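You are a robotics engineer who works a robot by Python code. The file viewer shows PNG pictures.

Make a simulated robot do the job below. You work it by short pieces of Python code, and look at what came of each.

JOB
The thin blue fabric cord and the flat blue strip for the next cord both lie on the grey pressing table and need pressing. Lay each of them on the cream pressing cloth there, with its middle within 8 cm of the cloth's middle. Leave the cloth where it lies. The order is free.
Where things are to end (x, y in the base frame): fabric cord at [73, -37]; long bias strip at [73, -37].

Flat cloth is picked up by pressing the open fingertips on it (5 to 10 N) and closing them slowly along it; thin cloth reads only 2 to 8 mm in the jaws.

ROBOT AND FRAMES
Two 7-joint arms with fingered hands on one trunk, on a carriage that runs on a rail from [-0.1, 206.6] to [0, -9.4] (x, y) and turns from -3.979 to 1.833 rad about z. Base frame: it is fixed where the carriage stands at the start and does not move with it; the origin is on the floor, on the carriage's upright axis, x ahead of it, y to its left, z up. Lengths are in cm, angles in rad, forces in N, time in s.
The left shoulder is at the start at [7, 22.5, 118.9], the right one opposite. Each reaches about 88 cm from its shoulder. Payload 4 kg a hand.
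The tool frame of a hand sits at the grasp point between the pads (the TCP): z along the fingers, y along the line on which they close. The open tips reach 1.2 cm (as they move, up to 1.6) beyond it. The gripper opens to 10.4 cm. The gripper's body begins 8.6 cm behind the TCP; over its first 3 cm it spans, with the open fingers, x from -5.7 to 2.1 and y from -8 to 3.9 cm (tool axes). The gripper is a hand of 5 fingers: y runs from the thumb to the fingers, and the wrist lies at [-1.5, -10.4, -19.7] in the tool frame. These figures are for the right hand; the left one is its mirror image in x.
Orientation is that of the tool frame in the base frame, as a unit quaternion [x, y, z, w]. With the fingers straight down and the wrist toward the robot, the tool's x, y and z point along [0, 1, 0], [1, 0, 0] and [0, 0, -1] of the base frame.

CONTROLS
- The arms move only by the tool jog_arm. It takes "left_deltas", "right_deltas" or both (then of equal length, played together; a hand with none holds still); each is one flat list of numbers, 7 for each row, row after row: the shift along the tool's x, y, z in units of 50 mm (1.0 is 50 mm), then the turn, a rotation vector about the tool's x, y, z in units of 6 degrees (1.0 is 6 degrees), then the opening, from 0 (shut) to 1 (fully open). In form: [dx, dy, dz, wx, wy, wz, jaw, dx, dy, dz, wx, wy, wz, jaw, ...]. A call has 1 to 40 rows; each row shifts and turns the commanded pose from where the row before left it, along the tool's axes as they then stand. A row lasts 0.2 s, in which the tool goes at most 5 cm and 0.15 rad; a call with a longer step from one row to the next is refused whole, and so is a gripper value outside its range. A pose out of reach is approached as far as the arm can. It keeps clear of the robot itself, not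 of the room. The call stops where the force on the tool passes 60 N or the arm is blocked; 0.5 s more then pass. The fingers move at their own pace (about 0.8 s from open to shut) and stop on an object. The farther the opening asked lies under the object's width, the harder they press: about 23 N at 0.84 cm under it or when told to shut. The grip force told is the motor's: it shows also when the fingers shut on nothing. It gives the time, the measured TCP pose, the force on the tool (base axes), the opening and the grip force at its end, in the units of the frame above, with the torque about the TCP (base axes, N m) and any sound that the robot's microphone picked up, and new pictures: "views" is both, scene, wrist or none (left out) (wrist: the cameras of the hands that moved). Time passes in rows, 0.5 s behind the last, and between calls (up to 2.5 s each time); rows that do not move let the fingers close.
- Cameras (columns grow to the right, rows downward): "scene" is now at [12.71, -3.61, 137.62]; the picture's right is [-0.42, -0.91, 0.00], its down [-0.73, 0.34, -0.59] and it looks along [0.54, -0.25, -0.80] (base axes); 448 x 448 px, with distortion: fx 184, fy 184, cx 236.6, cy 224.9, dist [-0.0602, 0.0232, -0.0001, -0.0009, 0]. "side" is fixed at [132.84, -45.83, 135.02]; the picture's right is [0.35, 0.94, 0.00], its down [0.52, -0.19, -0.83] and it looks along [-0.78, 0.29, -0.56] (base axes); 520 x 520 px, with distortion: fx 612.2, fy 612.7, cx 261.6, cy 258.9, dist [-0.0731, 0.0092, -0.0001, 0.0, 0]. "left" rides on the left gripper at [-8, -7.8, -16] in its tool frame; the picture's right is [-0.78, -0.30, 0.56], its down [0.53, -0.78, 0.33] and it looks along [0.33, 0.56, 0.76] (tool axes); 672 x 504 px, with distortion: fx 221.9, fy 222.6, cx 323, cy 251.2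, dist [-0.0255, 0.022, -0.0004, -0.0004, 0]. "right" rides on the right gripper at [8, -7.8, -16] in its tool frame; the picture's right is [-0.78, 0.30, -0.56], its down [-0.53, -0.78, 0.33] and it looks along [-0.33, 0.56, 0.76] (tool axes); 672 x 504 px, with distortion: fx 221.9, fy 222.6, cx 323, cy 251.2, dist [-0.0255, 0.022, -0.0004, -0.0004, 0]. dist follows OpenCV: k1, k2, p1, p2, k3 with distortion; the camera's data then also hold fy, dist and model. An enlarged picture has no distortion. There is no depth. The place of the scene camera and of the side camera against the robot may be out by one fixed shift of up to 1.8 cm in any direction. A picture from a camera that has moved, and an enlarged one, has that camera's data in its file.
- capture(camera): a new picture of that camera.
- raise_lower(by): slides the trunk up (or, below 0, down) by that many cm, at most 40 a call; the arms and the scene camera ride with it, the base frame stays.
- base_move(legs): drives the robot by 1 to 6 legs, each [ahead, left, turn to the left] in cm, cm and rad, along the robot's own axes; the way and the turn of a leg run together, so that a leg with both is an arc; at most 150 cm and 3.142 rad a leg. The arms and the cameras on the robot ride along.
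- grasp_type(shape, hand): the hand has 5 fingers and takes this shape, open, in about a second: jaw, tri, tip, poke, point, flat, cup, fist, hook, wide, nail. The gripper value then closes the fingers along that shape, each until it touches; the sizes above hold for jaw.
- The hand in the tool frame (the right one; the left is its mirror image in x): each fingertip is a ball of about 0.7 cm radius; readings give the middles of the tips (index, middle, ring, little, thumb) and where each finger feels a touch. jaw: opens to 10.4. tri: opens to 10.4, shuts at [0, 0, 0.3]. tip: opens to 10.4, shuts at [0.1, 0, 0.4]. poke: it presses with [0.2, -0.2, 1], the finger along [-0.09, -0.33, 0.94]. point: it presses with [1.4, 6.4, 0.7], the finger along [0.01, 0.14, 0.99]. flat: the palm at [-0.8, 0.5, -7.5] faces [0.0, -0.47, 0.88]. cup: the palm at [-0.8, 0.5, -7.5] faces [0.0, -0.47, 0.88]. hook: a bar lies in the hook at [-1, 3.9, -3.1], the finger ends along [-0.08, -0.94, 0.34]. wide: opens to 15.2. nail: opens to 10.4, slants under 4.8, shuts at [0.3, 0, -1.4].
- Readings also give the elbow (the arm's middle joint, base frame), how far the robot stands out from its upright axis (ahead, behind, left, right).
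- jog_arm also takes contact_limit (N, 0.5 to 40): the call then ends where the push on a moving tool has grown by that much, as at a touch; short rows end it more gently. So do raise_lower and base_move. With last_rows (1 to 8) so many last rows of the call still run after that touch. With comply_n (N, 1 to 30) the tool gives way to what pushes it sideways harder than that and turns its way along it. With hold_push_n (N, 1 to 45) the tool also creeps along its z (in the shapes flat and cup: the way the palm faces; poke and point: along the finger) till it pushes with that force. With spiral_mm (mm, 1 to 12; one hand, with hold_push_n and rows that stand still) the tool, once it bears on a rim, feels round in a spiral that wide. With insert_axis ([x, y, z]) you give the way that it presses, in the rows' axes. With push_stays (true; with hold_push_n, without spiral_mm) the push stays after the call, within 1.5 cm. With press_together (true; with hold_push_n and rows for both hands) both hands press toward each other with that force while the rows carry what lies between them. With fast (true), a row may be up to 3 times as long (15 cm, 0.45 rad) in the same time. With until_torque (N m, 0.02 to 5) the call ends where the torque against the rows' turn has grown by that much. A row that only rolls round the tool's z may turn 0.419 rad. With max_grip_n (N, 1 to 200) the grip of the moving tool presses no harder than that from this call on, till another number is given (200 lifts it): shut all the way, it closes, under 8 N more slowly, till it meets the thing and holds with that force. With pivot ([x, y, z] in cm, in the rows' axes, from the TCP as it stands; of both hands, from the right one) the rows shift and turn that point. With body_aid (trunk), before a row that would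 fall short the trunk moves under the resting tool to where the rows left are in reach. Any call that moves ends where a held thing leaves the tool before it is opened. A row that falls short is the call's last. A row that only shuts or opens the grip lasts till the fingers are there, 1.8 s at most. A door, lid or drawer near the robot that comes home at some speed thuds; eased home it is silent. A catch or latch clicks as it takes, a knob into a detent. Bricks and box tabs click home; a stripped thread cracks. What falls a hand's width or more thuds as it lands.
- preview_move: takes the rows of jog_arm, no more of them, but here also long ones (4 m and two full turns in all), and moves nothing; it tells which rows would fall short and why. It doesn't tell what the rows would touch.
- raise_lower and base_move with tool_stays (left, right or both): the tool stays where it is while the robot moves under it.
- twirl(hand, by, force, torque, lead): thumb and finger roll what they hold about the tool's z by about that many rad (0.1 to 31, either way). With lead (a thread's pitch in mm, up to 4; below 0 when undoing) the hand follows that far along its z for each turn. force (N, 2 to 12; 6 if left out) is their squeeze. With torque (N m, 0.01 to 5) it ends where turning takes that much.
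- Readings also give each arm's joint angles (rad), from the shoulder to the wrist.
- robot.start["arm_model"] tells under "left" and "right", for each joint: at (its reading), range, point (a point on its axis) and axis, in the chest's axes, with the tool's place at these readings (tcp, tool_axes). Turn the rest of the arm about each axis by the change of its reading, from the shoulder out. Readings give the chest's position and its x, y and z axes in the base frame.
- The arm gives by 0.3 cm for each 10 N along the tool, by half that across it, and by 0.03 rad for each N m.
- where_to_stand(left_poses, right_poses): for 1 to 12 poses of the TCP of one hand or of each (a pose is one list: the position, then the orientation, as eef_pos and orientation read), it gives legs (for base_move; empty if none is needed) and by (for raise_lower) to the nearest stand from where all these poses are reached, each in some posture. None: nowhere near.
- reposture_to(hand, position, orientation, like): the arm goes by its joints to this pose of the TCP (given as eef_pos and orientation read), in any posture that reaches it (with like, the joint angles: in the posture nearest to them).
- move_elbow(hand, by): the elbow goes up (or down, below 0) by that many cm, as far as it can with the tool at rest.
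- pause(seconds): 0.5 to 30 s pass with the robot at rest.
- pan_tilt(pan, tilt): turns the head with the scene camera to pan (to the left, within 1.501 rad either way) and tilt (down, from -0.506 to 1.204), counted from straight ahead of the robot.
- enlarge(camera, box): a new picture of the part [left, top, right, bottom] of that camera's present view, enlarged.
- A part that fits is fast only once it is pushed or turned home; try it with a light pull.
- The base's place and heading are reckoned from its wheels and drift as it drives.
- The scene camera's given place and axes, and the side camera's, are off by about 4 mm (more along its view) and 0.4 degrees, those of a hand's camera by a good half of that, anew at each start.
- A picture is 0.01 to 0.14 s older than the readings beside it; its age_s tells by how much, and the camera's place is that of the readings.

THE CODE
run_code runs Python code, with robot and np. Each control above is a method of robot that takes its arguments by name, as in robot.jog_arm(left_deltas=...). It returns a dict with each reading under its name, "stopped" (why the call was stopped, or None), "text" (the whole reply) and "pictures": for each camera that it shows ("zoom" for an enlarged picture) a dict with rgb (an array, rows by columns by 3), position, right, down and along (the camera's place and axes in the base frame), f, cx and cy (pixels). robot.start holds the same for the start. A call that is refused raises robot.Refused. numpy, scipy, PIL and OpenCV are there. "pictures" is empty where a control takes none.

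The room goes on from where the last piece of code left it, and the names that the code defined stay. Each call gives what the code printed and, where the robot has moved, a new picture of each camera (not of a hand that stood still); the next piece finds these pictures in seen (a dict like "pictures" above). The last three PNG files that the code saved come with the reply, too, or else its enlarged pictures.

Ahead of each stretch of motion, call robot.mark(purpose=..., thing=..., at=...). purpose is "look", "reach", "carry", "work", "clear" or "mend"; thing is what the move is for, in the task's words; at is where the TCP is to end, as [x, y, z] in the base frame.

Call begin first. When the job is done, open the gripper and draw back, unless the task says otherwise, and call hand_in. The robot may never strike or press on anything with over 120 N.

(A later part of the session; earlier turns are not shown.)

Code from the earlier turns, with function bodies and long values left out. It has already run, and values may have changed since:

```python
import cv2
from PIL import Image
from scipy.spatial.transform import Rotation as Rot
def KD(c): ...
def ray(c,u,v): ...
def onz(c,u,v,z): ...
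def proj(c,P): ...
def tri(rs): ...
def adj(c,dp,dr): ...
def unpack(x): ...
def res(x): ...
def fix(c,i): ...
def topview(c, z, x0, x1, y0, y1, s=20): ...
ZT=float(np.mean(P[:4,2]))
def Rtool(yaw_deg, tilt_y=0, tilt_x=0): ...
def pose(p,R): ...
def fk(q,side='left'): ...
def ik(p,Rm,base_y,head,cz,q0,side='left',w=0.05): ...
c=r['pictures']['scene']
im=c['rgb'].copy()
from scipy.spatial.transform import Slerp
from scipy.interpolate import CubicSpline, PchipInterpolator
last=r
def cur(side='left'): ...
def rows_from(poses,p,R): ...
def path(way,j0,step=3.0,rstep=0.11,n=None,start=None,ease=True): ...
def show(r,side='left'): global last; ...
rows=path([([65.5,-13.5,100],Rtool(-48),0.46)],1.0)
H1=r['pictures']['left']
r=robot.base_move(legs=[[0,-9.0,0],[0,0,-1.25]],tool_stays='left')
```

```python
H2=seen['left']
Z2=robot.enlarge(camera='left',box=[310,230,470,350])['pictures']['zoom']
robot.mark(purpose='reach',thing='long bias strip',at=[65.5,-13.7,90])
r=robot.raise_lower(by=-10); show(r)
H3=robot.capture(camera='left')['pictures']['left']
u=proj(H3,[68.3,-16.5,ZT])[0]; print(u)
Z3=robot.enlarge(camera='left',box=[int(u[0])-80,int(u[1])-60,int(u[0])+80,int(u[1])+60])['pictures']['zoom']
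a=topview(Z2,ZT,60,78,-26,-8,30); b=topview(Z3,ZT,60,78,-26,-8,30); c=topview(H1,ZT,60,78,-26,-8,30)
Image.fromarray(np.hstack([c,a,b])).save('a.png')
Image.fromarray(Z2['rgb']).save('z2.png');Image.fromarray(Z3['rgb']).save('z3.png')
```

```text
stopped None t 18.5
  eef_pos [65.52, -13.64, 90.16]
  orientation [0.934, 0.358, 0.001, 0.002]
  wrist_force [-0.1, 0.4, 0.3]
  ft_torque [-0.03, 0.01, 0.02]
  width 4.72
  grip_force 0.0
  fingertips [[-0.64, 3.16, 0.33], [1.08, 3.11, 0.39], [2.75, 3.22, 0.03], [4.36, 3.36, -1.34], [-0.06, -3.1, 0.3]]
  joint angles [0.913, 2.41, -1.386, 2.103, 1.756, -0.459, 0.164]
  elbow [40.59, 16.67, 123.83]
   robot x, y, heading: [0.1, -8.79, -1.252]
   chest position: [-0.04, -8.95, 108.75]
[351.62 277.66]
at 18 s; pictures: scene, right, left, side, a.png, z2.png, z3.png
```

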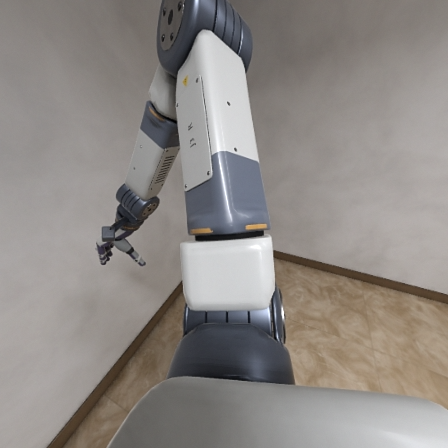

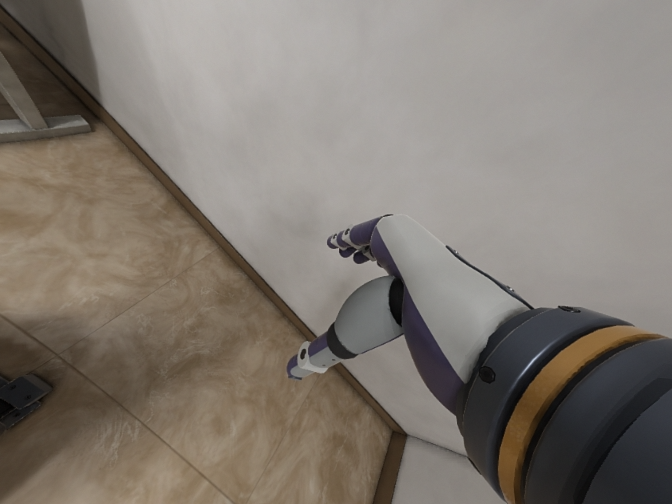

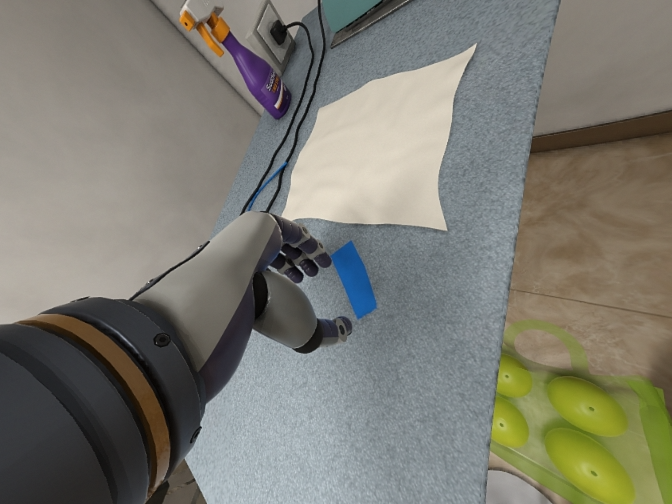

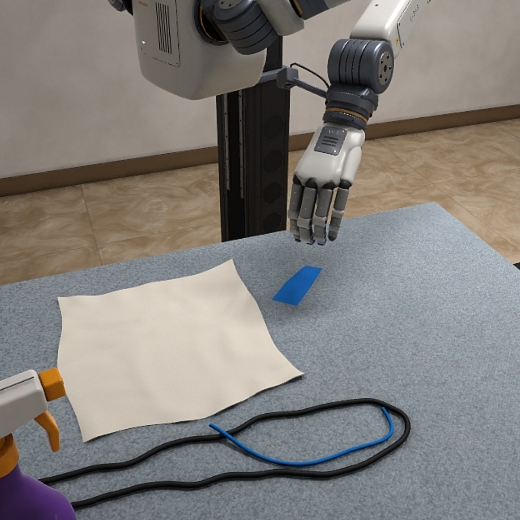

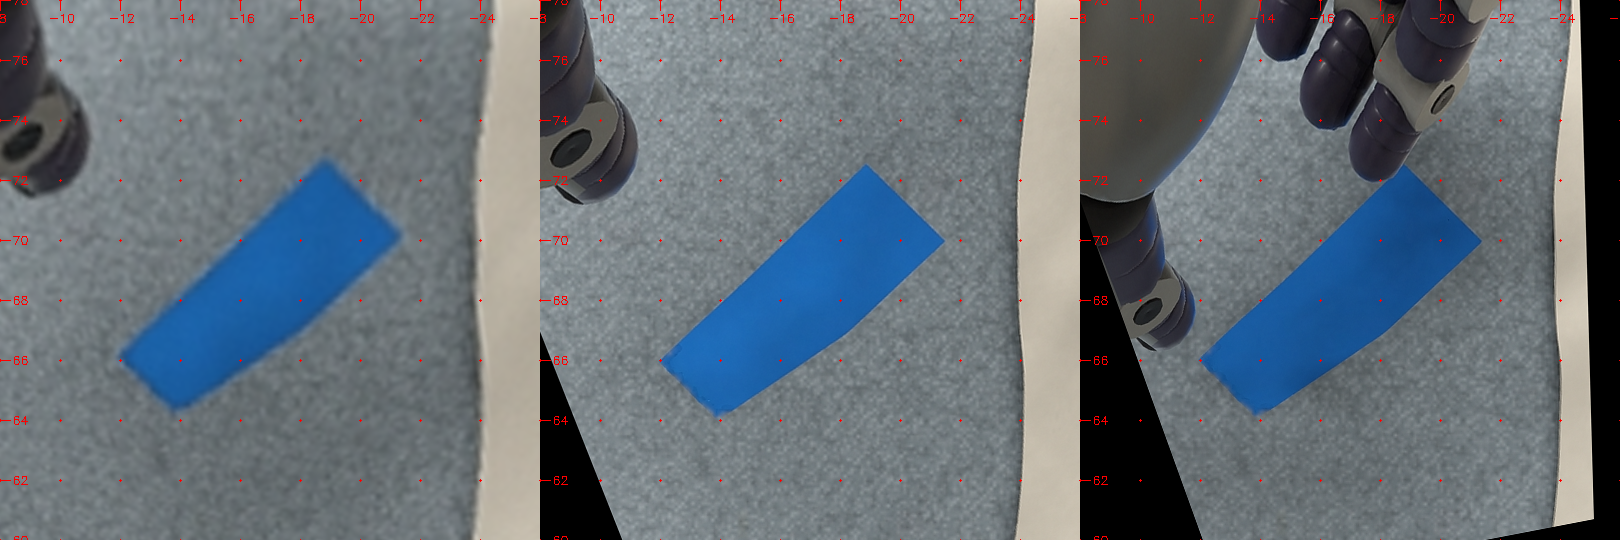

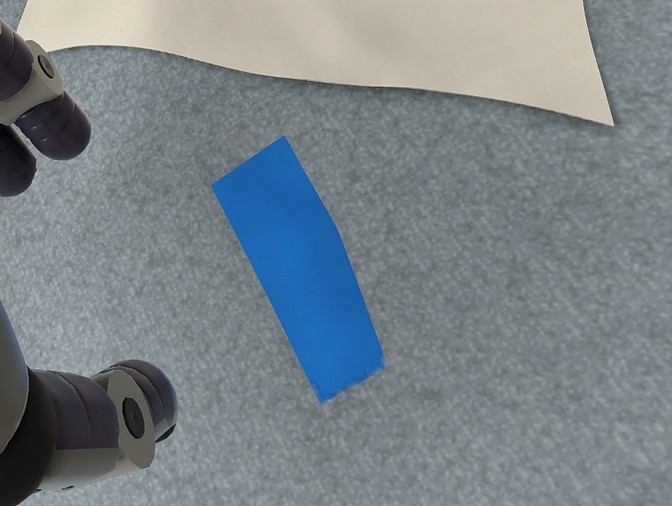

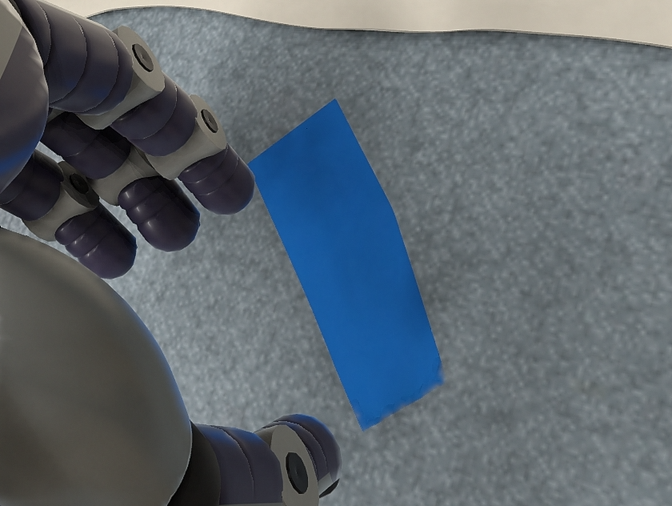

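```python
robot.mark(purpose='reach',thing='long bias strip',at=[68.1,-16.7,82.8])
Rs=Rtool(-49)
rows=path([([67.9,-16.4,85.6],Rs,0.46),([68.1,-16.7,83.35],Rs,0.46)],0.46,step=1.8)
r=robot.jog_arm(left_deltas=rows,views='none'); show(r)
rows=[0,0,0,0,0,0,0.46]*6
r=robot.jog_arm(left_deltas=rows,hold_push_n=7,views='wrist'); show(r)
z=robot.enlarge(camera='left',box=[260,220,420,360])
```

```text
stopped None t 20.1
  eef_pos [68.26, -16.69, 83.31]
  orientation [0.937, 0.35, -0.001, -0.002]
  wrist_force [-1.0, 0.2, 0.8]
  ft_torque [0.0, 0.03, -0.01]
  width 4.72
  grip_force 0.1
  fingertips [[-0.64, 3.16, 0.33], [1.08, 3.11, 0.39], [2.75, 3.22, 0.03], [4.36, 3.36, -1.34], [-0.06, -3.1, 0.3]]
  joint angles [0.813, 2.197, -1.454, 1.988, 1.522, -0.311, 0.372]
  elbow [46.85, 12.78, 121.67]
   left joints allow a turn about the tool's z of: [0.0, 0.0]
   robot x, y, heading: [0.1, -8.8, -1.252]
   chest position: [-0.01, -8.97, 108.75]
stopped None t 21.7
  eef_pos [68.19, -16.77, 83.22]
  orientation [0.937, 0.35, 0.002, 0.003]
  wrist_force [1.4, 0.5, 7.6]
  ft_torque [0.03, -0.02, 0.01]
  width 4.81
  grip_force 0.0
  fingertips [[-0.74, 3.1, 0.27], [1.08, 3.11, 0.39], [2.75, 3.22, 0.03], [4.36, 3.36, -1.34], [-0.02, -3.22, 0.38]]
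  joint angles [0.813, 2.196, -1.459, 1.99, 1.492, -0.298, 0.4]
  elbow [46.87, 13.09, 121.43]
   left_mean force: [0.57, 0.51, 6.08]
   left_touch: [-, -, -, -, [-0.46, -3.61, 1.22]]
   right_mean force: [0.06, -0.2, -0.2]
   left joints allow a turn about the tool's z of: [0.0, 0.0]
   robot x, y, heading: [0.1, -8.8, -1.252]
   chest position: [-0.16, -9.03, 108.82]
at 22 s; pictures: scene, left, side, 029_zoom.png
```

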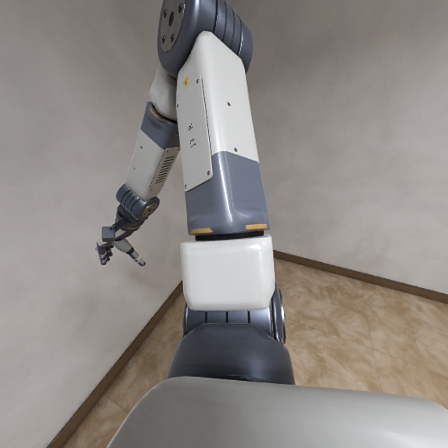

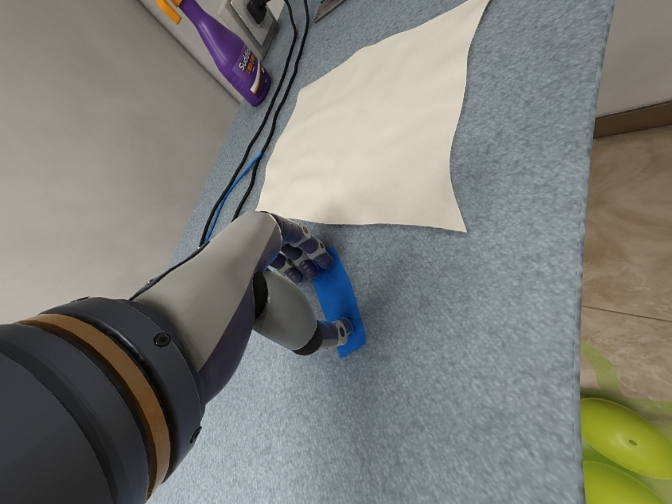

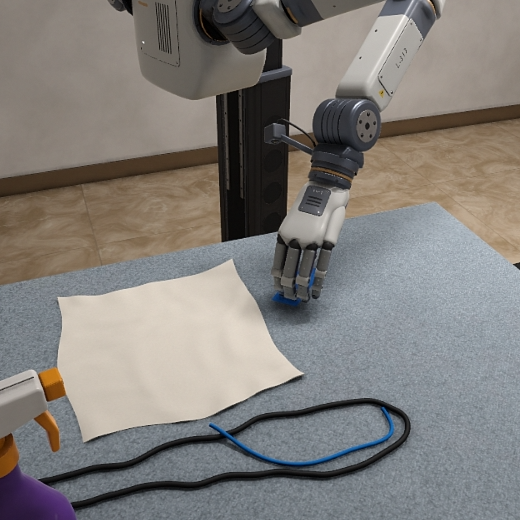

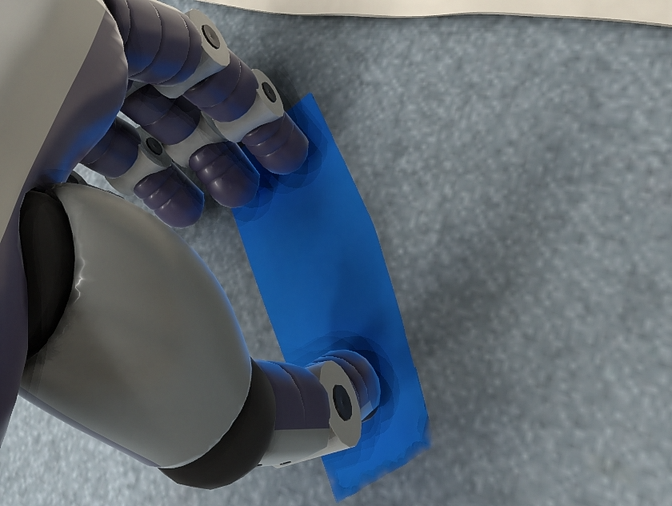

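```python
robot.mark(purpose='work',thing='long bias strip',at=[68.2,-16.7,83.1])
rows=[0,0,0,0.17,0,0,0.46]*2+[0,0,0,0,0,0,0.46]*2
for j in np.linspace(0.46,0,13)[1:]: rows+=[0,0,0,0,0,0,float(j)]
rows+=[0,0,0,0,0,0,0]*2
r=robot.jog_arm(left_deltas=rows,hold_push_n=8,views='wrist'); show(r)
z=robot.enlarge(camera='left',box=[260,220,420,360])
z=robot.enlarge(camera='side',box=[245,235,355,335])
```

```text
stopped stopped in row 16 (left hand): the held thing left the tool; the commanded pose is now the measured one t 25.8
  eef_pos [68.08, -16.9, 83.22]
  orientation [0.936, 0.351, -0.004, -0.012]
  wrist_force [0.1, 0.6, 3.7]
  ft_torque [0.02, -0.05, 0.0]
  width 0.05
  grip_force 0.0
  fingertips [[-0.57, 1.04, 0.36], [1.1, 0.82, 0.46], [2.68, 0.49, -0.05], [4.23, 0.62, -1.21], [0.12, -0.53, 0.24]]
  joint angles [0.801, 2.185, -1.433, 1.979, 1.548, -0.344, 0.358]
  elbow [47.13, 12.81, 121.61]
   left_mean force: [1.35, -1.18, 7.34]
   right_mean force: [-0.04, 0.09, -0.14]
   left joints allow a turn about the tool's z of: [0.0, 0.0]
   robot x, y, heading: [0.1, -8.79, -1.252]
   chest position: [-0.13, -9.02, 108.82]
   stopped in row 16 (left hand): the held thing left the tool; the commanded pose is now the measured one
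at 26 s; pictures: scene, left, side, 032_zoom.png, 033_zoom.png
```

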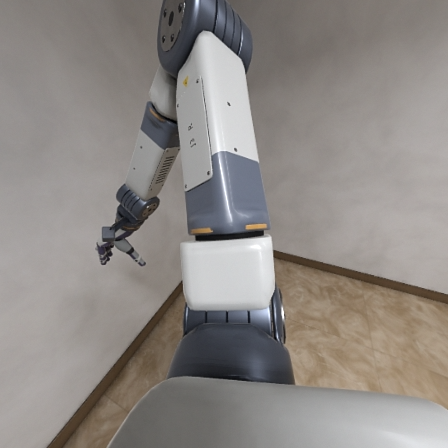

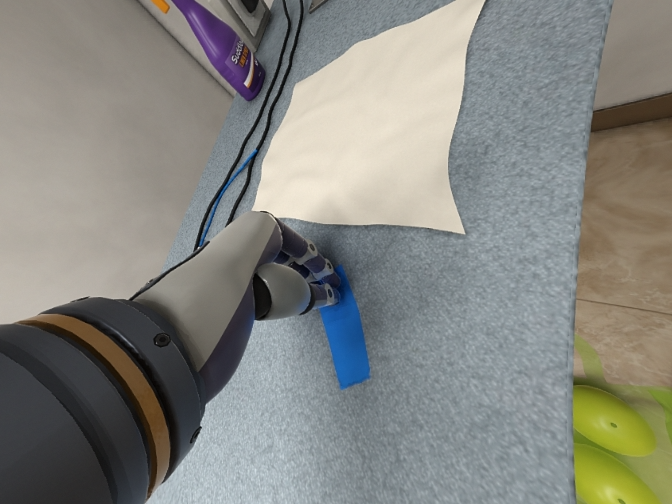

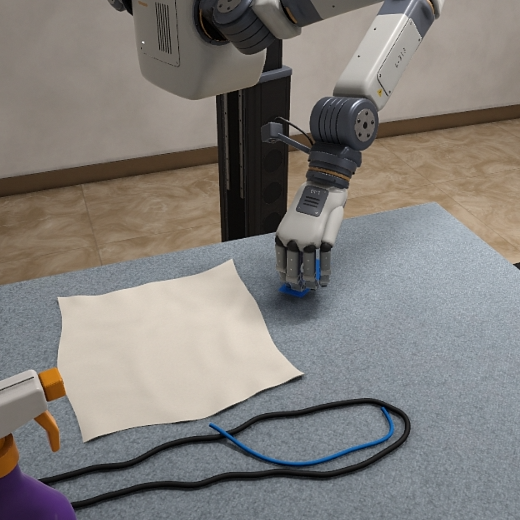

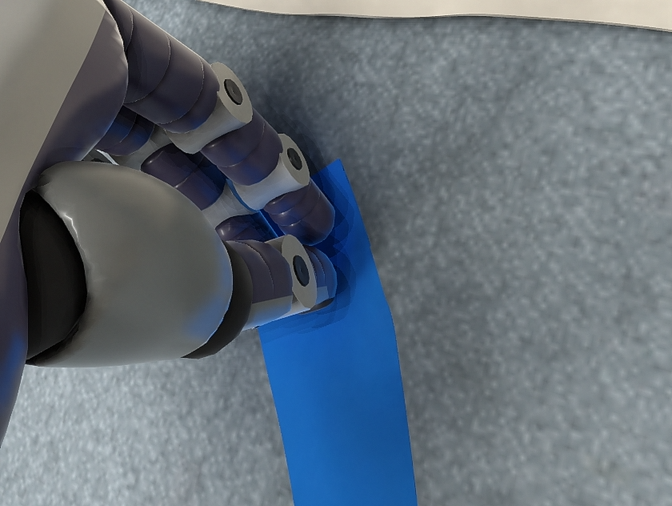

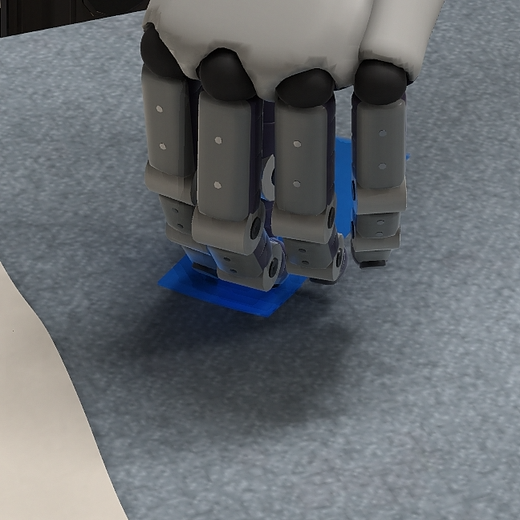

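```python
Z4=robot.enlarge(camera='left',box=[250,250,430,410])['pictures']['zoom']
Zs=robot.enlarge(camera='side',box=[255,245,345,325])['pictures']['zoom']
a=topview(Z4,ZT,58,76,-24,-6,30)
Image.fromarray(a).save('a.png');Image.fromarray(Z4['rgb']).save('z2.png');Image.fromarray(Zs['rgb']).save('z3.png')
print(r['text'])
```

```text
time: 25.8
left_eef_pos: [68.08, -16.9, 83.22]
left_orientation: [0.936, 0.351, -0.004, -0.012]
left_wrist_force: [0.1, 0.6, 3.7]
left_mean force: [1.35, -1.18, 7.34]
left_ft_torque: [0.02, -0.05, 0.0]
left_width: 0.05
left_grip_force: 0.0
left_shape: jaw
left_fingertips: [[-0.57, 1.04, 0.36], [1.1, 0.82, 0.46], [2.68, 0.49, -0.05], [4.23, 0.62, -1.21], [0.12, -0.53, 0.24]]
left_joint angles: [0.801, 2.185, -1.433, 1.979, 1.548, -0.344, 0.358]
left_elbow: [47.13, 12.81, 121.61]
right_eef_pos: [-30.59, -63.45, 90.7]
right_orientation: [0.987, 0.159, -0.001, 0.001]
right_wrist_force: [-0.7, 0.1, -0.3]
right_mean force: [-0.04, 0.09, -0.14]
right_ft_torque: [0.0, -0.01, 0.01]
right_width: 10.36
right_grip_force: 0.1
right_shape: jaw
right_fingertips: [[0.61, 5.79, 0.32], [-1.11, 5.93, 0.47], [-2.79, 5.88, -0.06], [-4.36, 5.76, -1.91], [-0.03, -5.94, 0.24]]
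right_joint angles: [-0.14, 2.532, -0.634, 2.138, 1.049, 0.108, 1.25]
right_elbow: [-37.28, -34.09, 135.37]
left joints allow a turn about the tool's z of: [0.0, 0.0]
trunk travel left (down, up): [-58.3, 35.7]
robot x, y, heading: [0.1, -8.79, -1.252]
stands out: [49.7, 229.5, 86.7, 52.5]
chest position: [-0.13, -9.02, 108.82]
chest axes: [[0.3148, -0.9492, 0.0004], [0.9492, 0.3148, 0.0005], [-0.0006, 0.0002, 1.0]]
head pan, tilt: [-1.499, 0.599]
stopped in row 16 (left hand): the held thing left the tool; the commanded pose is now the measured one
at 26 s; pictures: a.png, z2.png, z3.png
```

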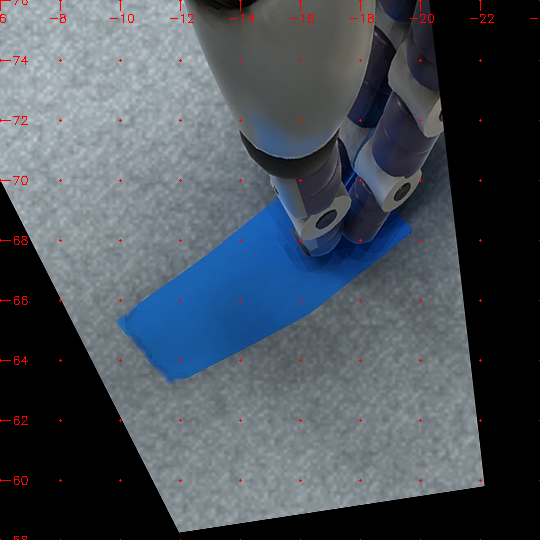

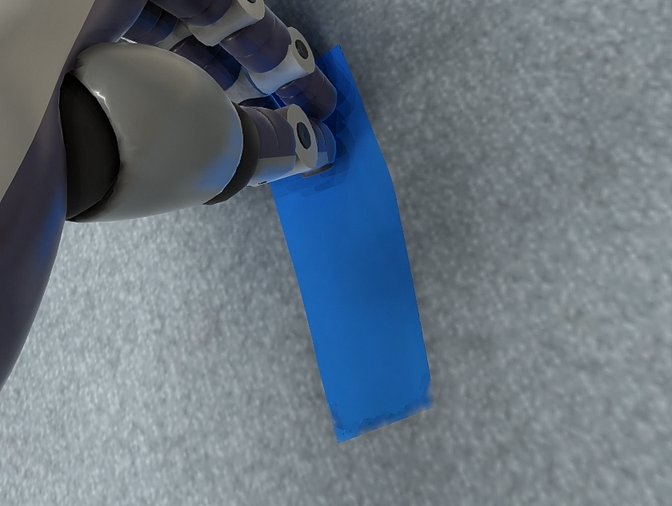

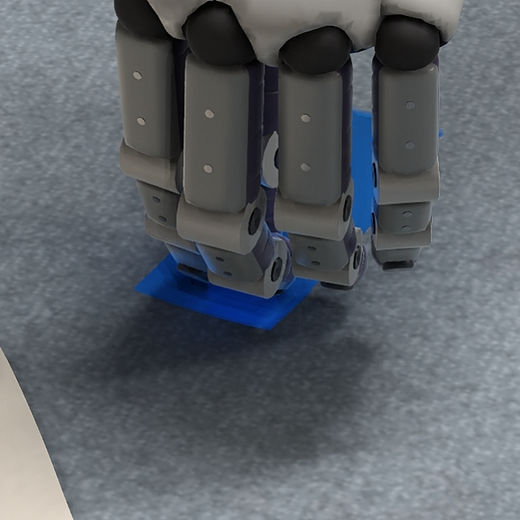

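```python
a=robot.enlarge(camera='left',box=[315,345,395,405])
b=robot.enlarge(camera='left',box=[285,250,375,320])
c=robot.enlarge(camera='left',box=[295,290,395,365])
```

```text
at 26 s; pictures: 037_zoom.png, 038_zoom.png, 039_zoom.png
```

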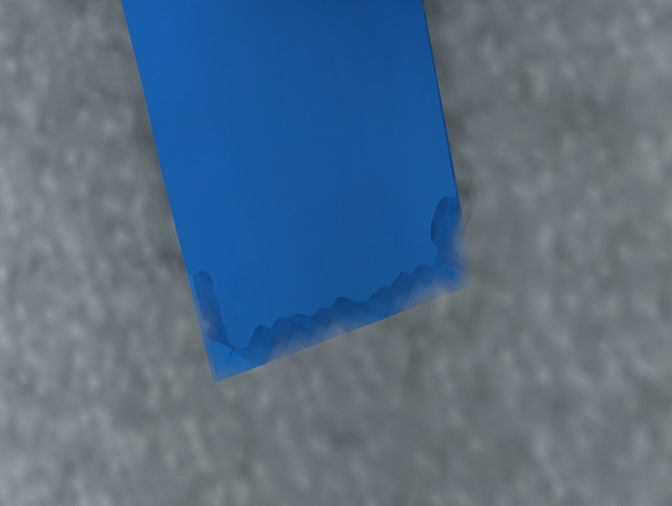

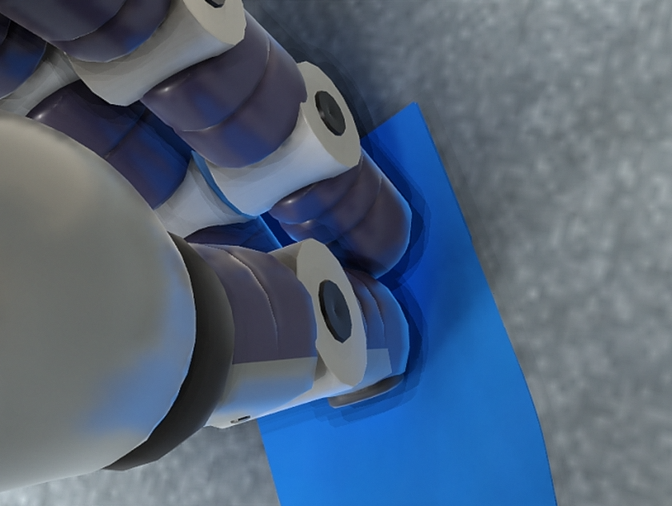

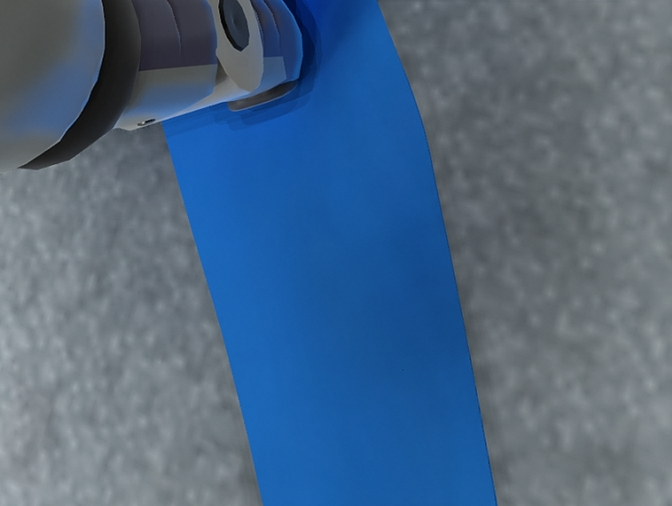

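```python
robot.mark(purpose='mend',thing='long bias strip',at=[67.05,-14.85,83.2])
Rs=Rtool(-55)
p,R=cur()
g=np.array([67.0,-14.66,0])+Rs.apply([-0.1,0.15,0])
poses=[(p+[0,0,0.9],R,0.0),(p+[-0.2,0.4,1.5],Rtool(-50.5,0,1),0.2),((p+[0,0,1.6])*[.5,.5,1]+g*.5,Rtool(-52.5),0.45),(g+[0,0,84.6],Rs,0.67),(g+[0,0,84.1],Rs,0.67),(g+[0,0,83.7],Rs,0.67),(g+[0,0,83.45],Rs,0.67)]
r=robot.jog_arm(left_deltas=rows_from(poses,p,R),views='none'); show(r)
r=robot.jog_arm(left_deltas=[0,0,0,0,0,0,0.67]*6,hold_push_n=9,views='wrist'); show(r)
def cop(r):
    F=np.array(r['left_wrist_force']);T=np.array(r['left_ft_torque'])*100;R=Rot.from_quat(r['left_orientation'])
    f=R.inv().apply(F);t=R.inv().apply(T); z=1.15
    return f,np.array([(z*f[0]-t[1])/f[2],(t[0]+z*f[1])/f[2]])
print(cop(r))
z=robot.enlarge(camera='left',box=[260,220,420,370])
```

```text
stopped None t 28.0
  eef_pos [67.08, -14.87, 83.27]
  orientation [0.954, 0.299, -0.002, -0.002]
  wrist_force [0.2, 0.2, 0.6]
  ft_torque [-0.09, -0.06, 0.04]
  width 7.16
  grip_force 0.0
  fingertips [[-0.61, 4.19, 0.4], [1.08, 4.19, 0.43], [2.74, 4.28, -0.01], [4.15, 4.39, -1.29], [0.01, -4.26, 0.33]]
  joint angles [0.958, 2.243, -1.552, 1.986, 1.791, -0.358, -0.051]
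  elbow [45.16, 15.37, 120.11]
   left joints allow a turn about the tool's z of: [3.142, 0.0]
   robot x, y, heading: [0.1, -8.8, -1.252]
   chest position: [0.09, -9.02, 108.8]
stopped None t 29.4
  eef_pos [67.2, -14.81, 83.03]
  orientation [0.954, 0.299, 0.001, 0.001]
  wrist_force [0.4, 1.3, 7.5]
  ft_torque [-0.13, -0.14, 0.01]
  width 7.06
  grip_force 0.1
  fingertips [[-0.61, 4.19, 0.4], [1.09, 4.24, 0.23], [2.74, 4.28, -0.01], [4.15, 4.39, -1.29], [0.01, -4.26, 0.33]]
  joint angles [0.953, 2.239, -1.557, 1.984, 1.782, -0.342, -0.042]
  elbow [45.13, 15.37, 120.24]
   left_mean force: [0.7, 0.39, 6.5]
   right_mean force: [0.02, -0.08, 0.2]
   left joints allow a turn about the tool's z of: [0.0, 0.0]
   robot x, y, heading: [0.1, -8.8, -1.252]
   chest position: [-0.3, -9.04, 108.66]
(array([ 1.08, -0.82, -7.5 ]), array([0.38, 2.61]))
at 29 s; pictures: scene, left, side, 042_zoom.png
```

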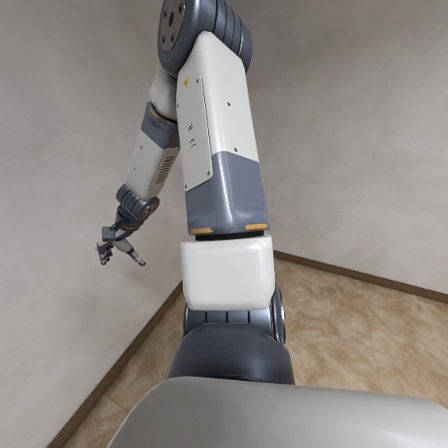

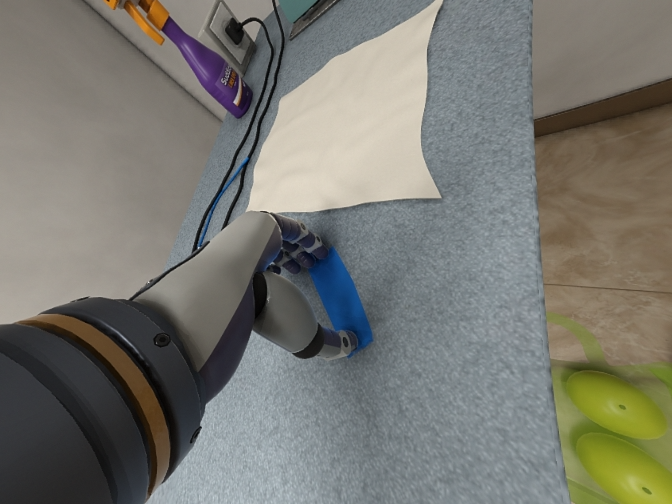

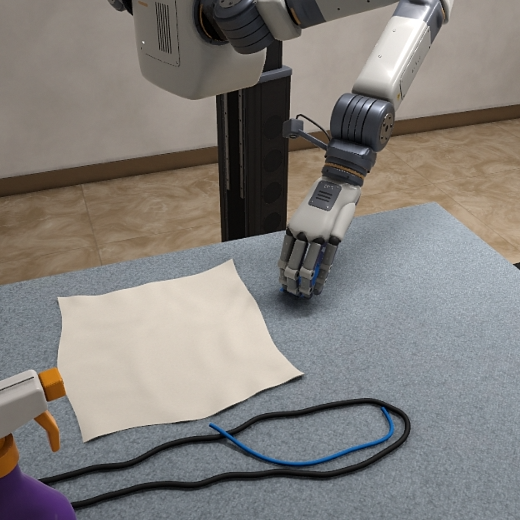

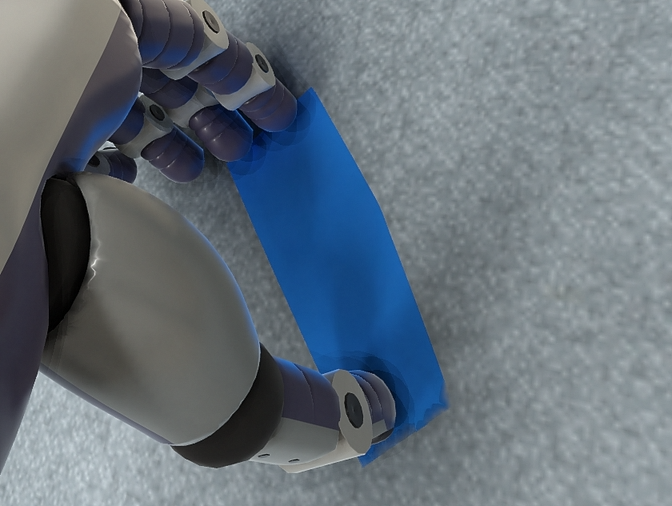

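```python
robot.mark(purpose='work',thing='long bias strip',at=[67.1,-14.85,83.0])
rows=[0,0,0,-0.09,0,0,0.67]*2+[0,0,0,0,0,0,0.67]*2
for j in np.linspace(0.67,0.45,7)[1:]: rows+=[0,0,0,0,0,0,float(j)]
r=robot.jog_arm(left_deltas=rows,hold_push_n=9,views='wrist'); show(r); print(cop(r))
z=robot.enlarge(camera='left',box=[260,220,420,370])
z=robot.enlarge(camera='side',box=[255,245,345,325])
```

```text
stopped None t 32.2
  eef_pos [66.97, -14.86, 83.19]
  orientation [0.954, 0.299, 0.001, 0.005]
  wrist_force [-1.6, 1.2, 10.4]
  ft_torque [0.02, 0.01, 0.0]
  width 4.23
  grip_force 2.3
  fingertips [[-0.61, 2.81, 0.37], [1.12, 3.13, 0.43], [2.76, 2.57, 0.05], [4.36, 2.81, -1.17], [-0.02, -2.42, 0.22]]
  joint angles [0.963, 2.244, -1.567, 1.99, 1.787, -0.333, -0.052]
  elbow [44.72, 15.57, 119.85]
   left_mean force: [-0.38, 0.93, 9.37]
   left_touch: [-, -, -, -, [-0.49, -2.77, 1.19]]
   right_mean force: [0.22, -0.03, -0.03]
   left joints allow a turn about the tool's z of: [0.0, 0.0]
   robot x, y, heading: [0.1, -8.79, -1.252]
   chest position: [-0.31, -9.03, 108.66]
(array([ -0.64,  -1.79, -10.42]), array([ 0.1 , -0.01]))
at 32 s; pictures: scene, left, side, 045_zoom.png, 046_zoom.png
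```

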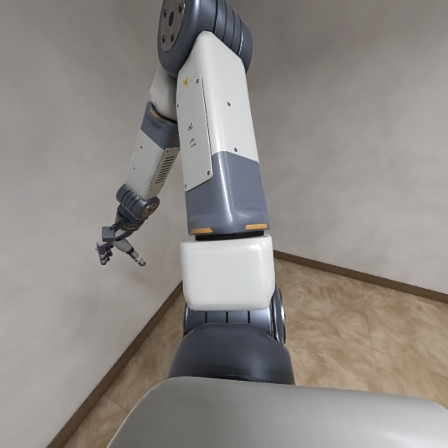

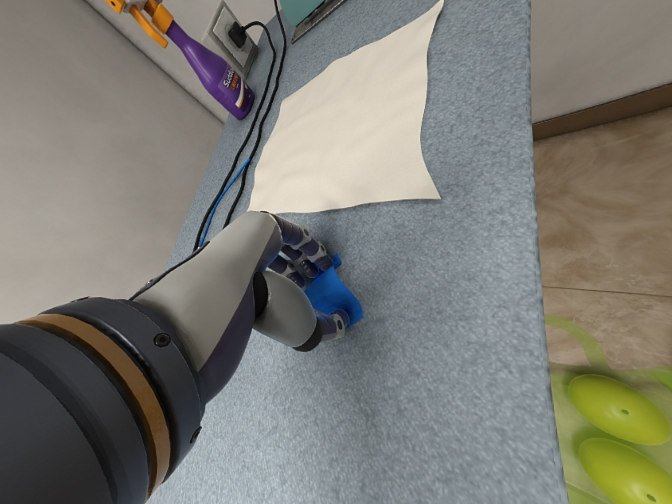

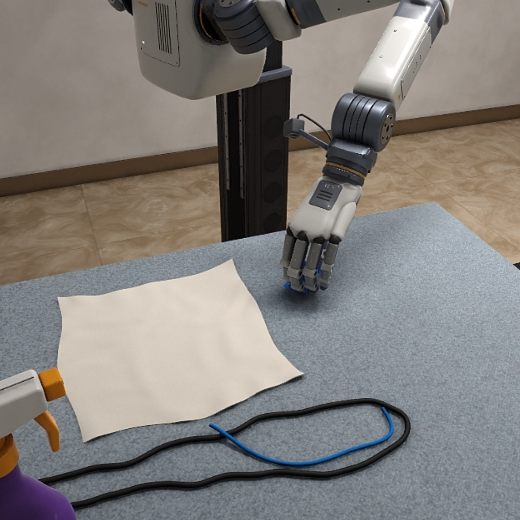

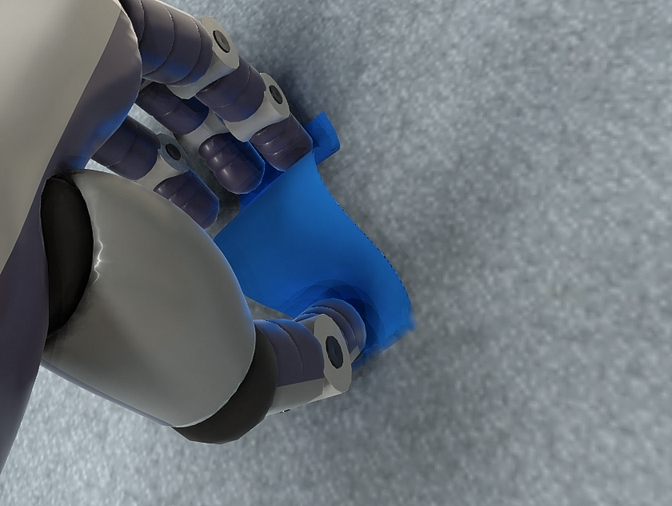

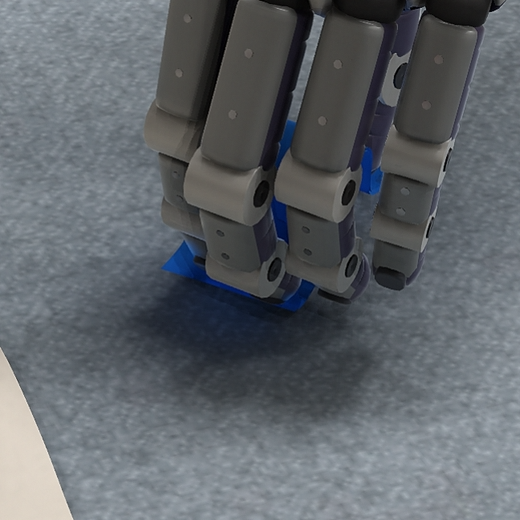

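```python
rows=[]
for j in np.linspace(0.40,0,10): rows+=[0,0,0,-0.015,0,0,float(j)]
rows+=[0,0,0,0,0,0,0]*2
r=robot.jog_arm(left_deltas=rows,hold_push_n=6,views='wrist'); show(r); print(cop(r))
z=robot.enlarge(camera='left',box=[260,220,420,370])
z=robot.enlarge(camera='side',box=[255,245,345,325])
```

```text
stopped None t 35.2
  eef_pos [66.98, -14.85, 83.17]
  orientation [0.953, 0.301, 0.004, 0.017]
  wrist_force [-0.4, 1.3, 5.8]
  ft_torque [-0.11, -0.02, 0.01]
  width 0.72
  grip_force 22.8
  fingertips [[-0.47, 1.24, 0.35], [1.11, 0.9, 0.25], [2.75, 0.75, 0.01], [4.2, 0.95, -1.16], [-0.09, 0.15, -0.06]]
  joint angles [0.972, 2.253, -1.585, 1.998, 1.78, -0.304, -0.052]
  elbow [44.74, 15.77, 120.11]
   left_mean force: [-0.24, 1.52, 7.18]
   left_touch: [[-0.91, 1.44, 1.3], -, -, -, -]
   right_mean force: [0.08, -0.31, -0.08]
   left joints allow a turn about the tool's z of: [0.0, 0.0]
   robot x, y, heading: [0.1, -8.8, -1.252]
   chest position: [-0.28, -9.04, 108.66]
(array([ 0.4 , -1.09, -5.84]), array([-0.87,  1.95]))
at 36 s; pictures: scene, left, side, 049_zoom.png, 050_zoom.png
```

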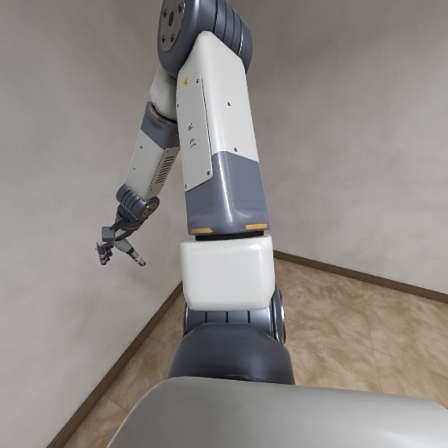

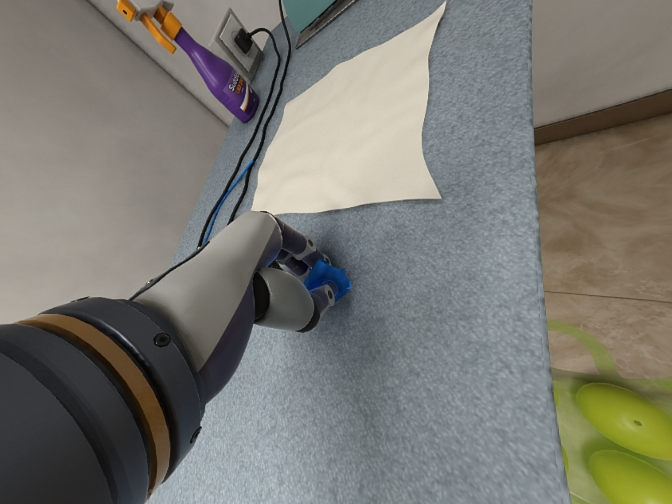

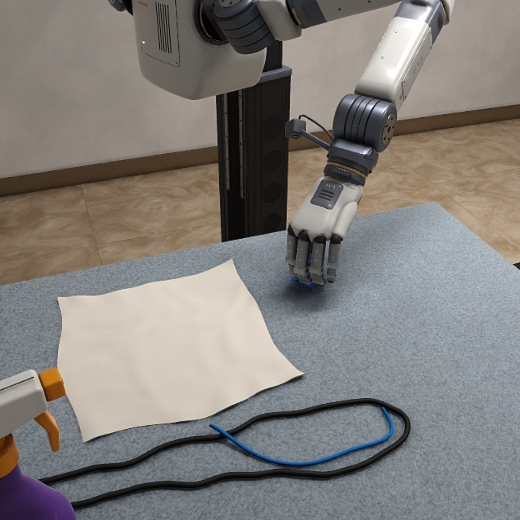

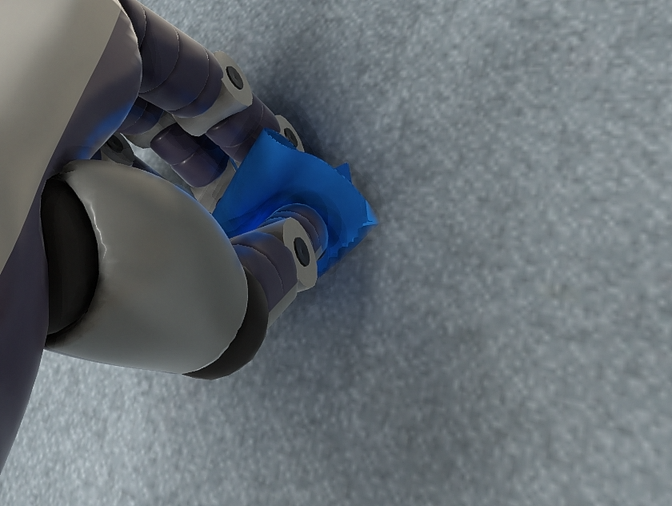

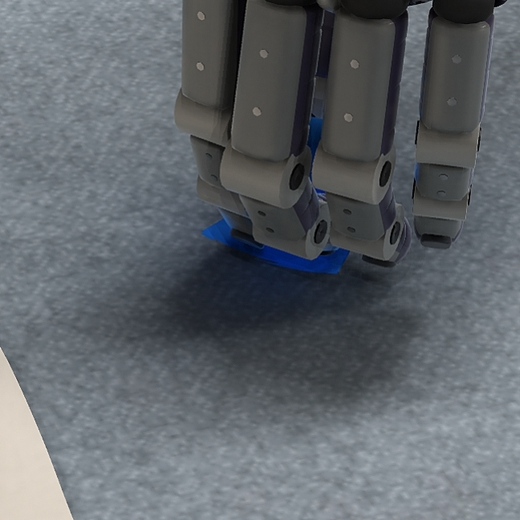

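```python
robot.mark(purpose='carry',thing='long bias strip',at=[69.3,-36.5,83.8])
p,R=cur()
Rp=Rtool(-78)
rows=path([(p+[0,-0.3,2.6],R,0),([67.5,-20,89],Rtool(-60),0),([68.8,-31,89],Rtool(-72),0),([69.3,-36.2,85.5],Rp,0)],0,step=2.4)
pv=robot.preview_move(left_deltas=rows)['text'];print(pv)
if pv.startswith('every'):
    r=robot.jog_arm(left_deltas=rows,views='wrist'); show(r)
    z=robot.enlarge(camera='left',box=[260,220,420,370])
    z=robot.enlarge(camera='side',box=[110,230,230,350])
```

```text
every row is in reach
left fingertips at the last pose, as now bent (base frame): [[68.8, -37.5, 84.7], [70.6, -36.8, 84.9], [72.1, -36.3, 85.1], [73.7, -36.1, 86.3], [69.2, -36.4, 85.3]]
stopped None t 39.1
  eef_pos [69.26, -36.05, 85.04]
  orientation [0.995, 0.103, -0.003, -0.004]
  wrist_force [-0.1, 0.3, 0.0]
  ft_torque [0.0, 0.0, 0.02]
  width 0.32
  grip_force 22.9
  fingertips [[-0.71, 1.21, 0.52], [1.08, 0.73, 0.45], [2.74, 0.44, -0.03], [4.31, 0.69, -1.2], [-0.04, 0.34, -0.14]]
  joint angles [0.883, 1.677, -1.07, 1.616, 1.777, -0.757, -0.234]
  elbow [55.64, 3.01, 110.35]
   left joints allow a turn about the tool's z of: [2.618, -3.316]
   robot x, y, heading: [0.1, -8.8, -1.252]
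   chest position: [-0.04, -8.82, 108.76]
at 39 s; pictures: scene, left, side, 054_zoom.png, 055_zoom.png
```

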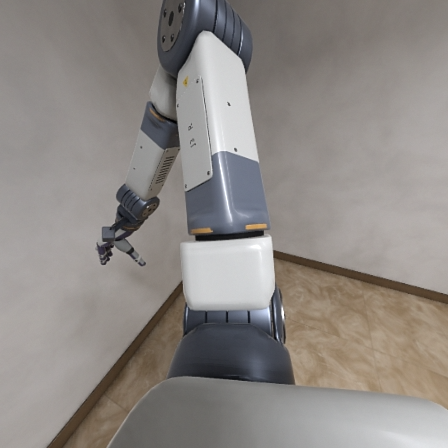

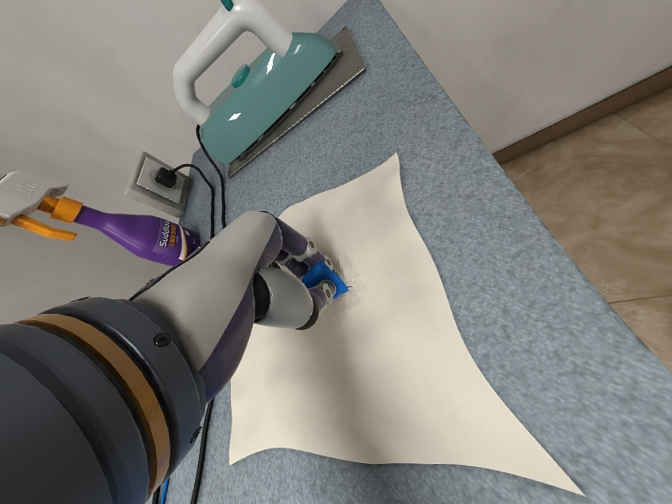

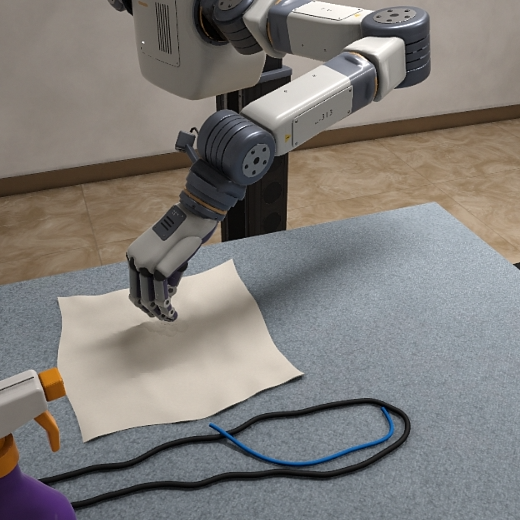

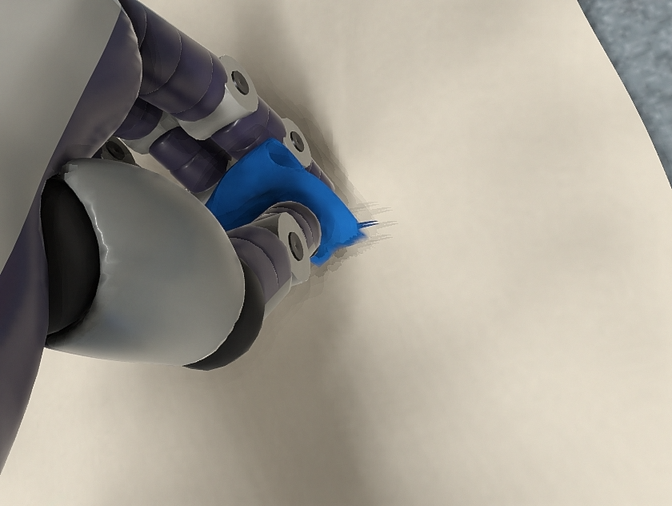

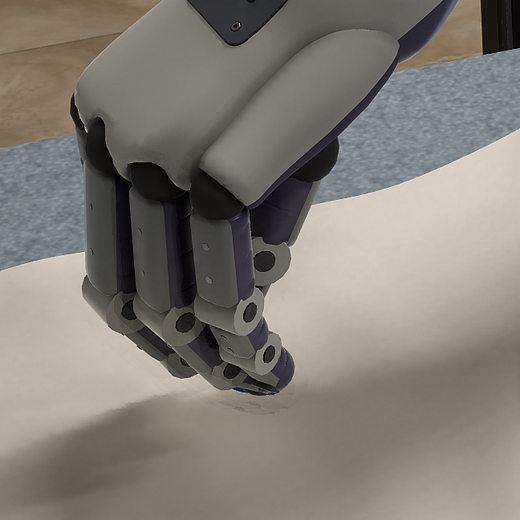

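```python
r=robot.jog_arm(left_deltas=[0,0,0.11,0,0,0,0, 0,0,0.07,0,0,0,0],views='none'); show(r)
robot.mark(purpose='clear',thing='long bias strip',at=[69.3,-36.1,84.4])
rows=[]
for j in np.linspace(0.1,0.85,7): rows+=[0,0,0,0,0,0,float(j)]
r=robot.jog_arm(left_deltas=rows,views='wrist'); show(r)
z=robot.enlarge(camera='left',box=[260,220,420,370])
z=robot.enlarge(camera='side',box=[110,250,230,370])
```

```text
stopped None t 39.9
  eef_pos [69.36, -36.08, 84.2]
  orientation [0.995, 0.103, -0.003, -0.004]
  wrist_force [0.1, -0.7, 0.7]
  ft_torque [0.03, -0.03, 0.02]
  width 0.32
  grip_force 23.3
  fingertips [[-0.71, 1.21, 0.52], [1.08, 0.73, 0.45], [2.74, 0.44, -0.03], [4.31, 0.69, -1.2], [-0.04, 0.34, -0.14]]
  joint angles [0.873, 1.672, -1.082, 1.613, 1.777, -0.737, -0.237]
  elbow [55.76, 2.55, 110.62]
   left joints allow a turn about the tool's z of: [2.618, -3.142]
   robot x, y, heading: [0.1, -8.8, -1.252]
   chest position: [-0.04, -8.83, 108.76]
stopped None t 43.9
  eef_pos [69.34, -36.04, 84.17]
  orientation [0.995, 0.103, -0.003, -0.004]
  wrist_force [-0.5, -0.4, 1.1]
  ft_torque [0.01, 0.03, -0.02]
  width 8.67
  grip_force 0.1
  fingertips [[-0.62, 5.13, 0.42], [1.05, 5.12, 0.44], [2.82, 5.27, 0.02], [4.37, 5.13, -1.62], [0.07, -5.29, 0.27]]
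  joint angles [0.873, 1.674, -1.084, 1.613, 1.778, -0.735, -0.239]
  elbow [55.76, 2.55, 110.62]
   left_mean force: [-0.1, -0.08, 0.01]
   right_mean force: [-0.08, -0.1, 0.04]
   left joints allow a turn about the tool's z of: [2.618, -3.142]
   robot x, y, heading: [0.1, -8.8, -1.252]
   chest position: [-0.04, -8.83, 108.76]
at 44 s; pictures: scene, left, side, 059_zoom.png, 060_zoom.png
```

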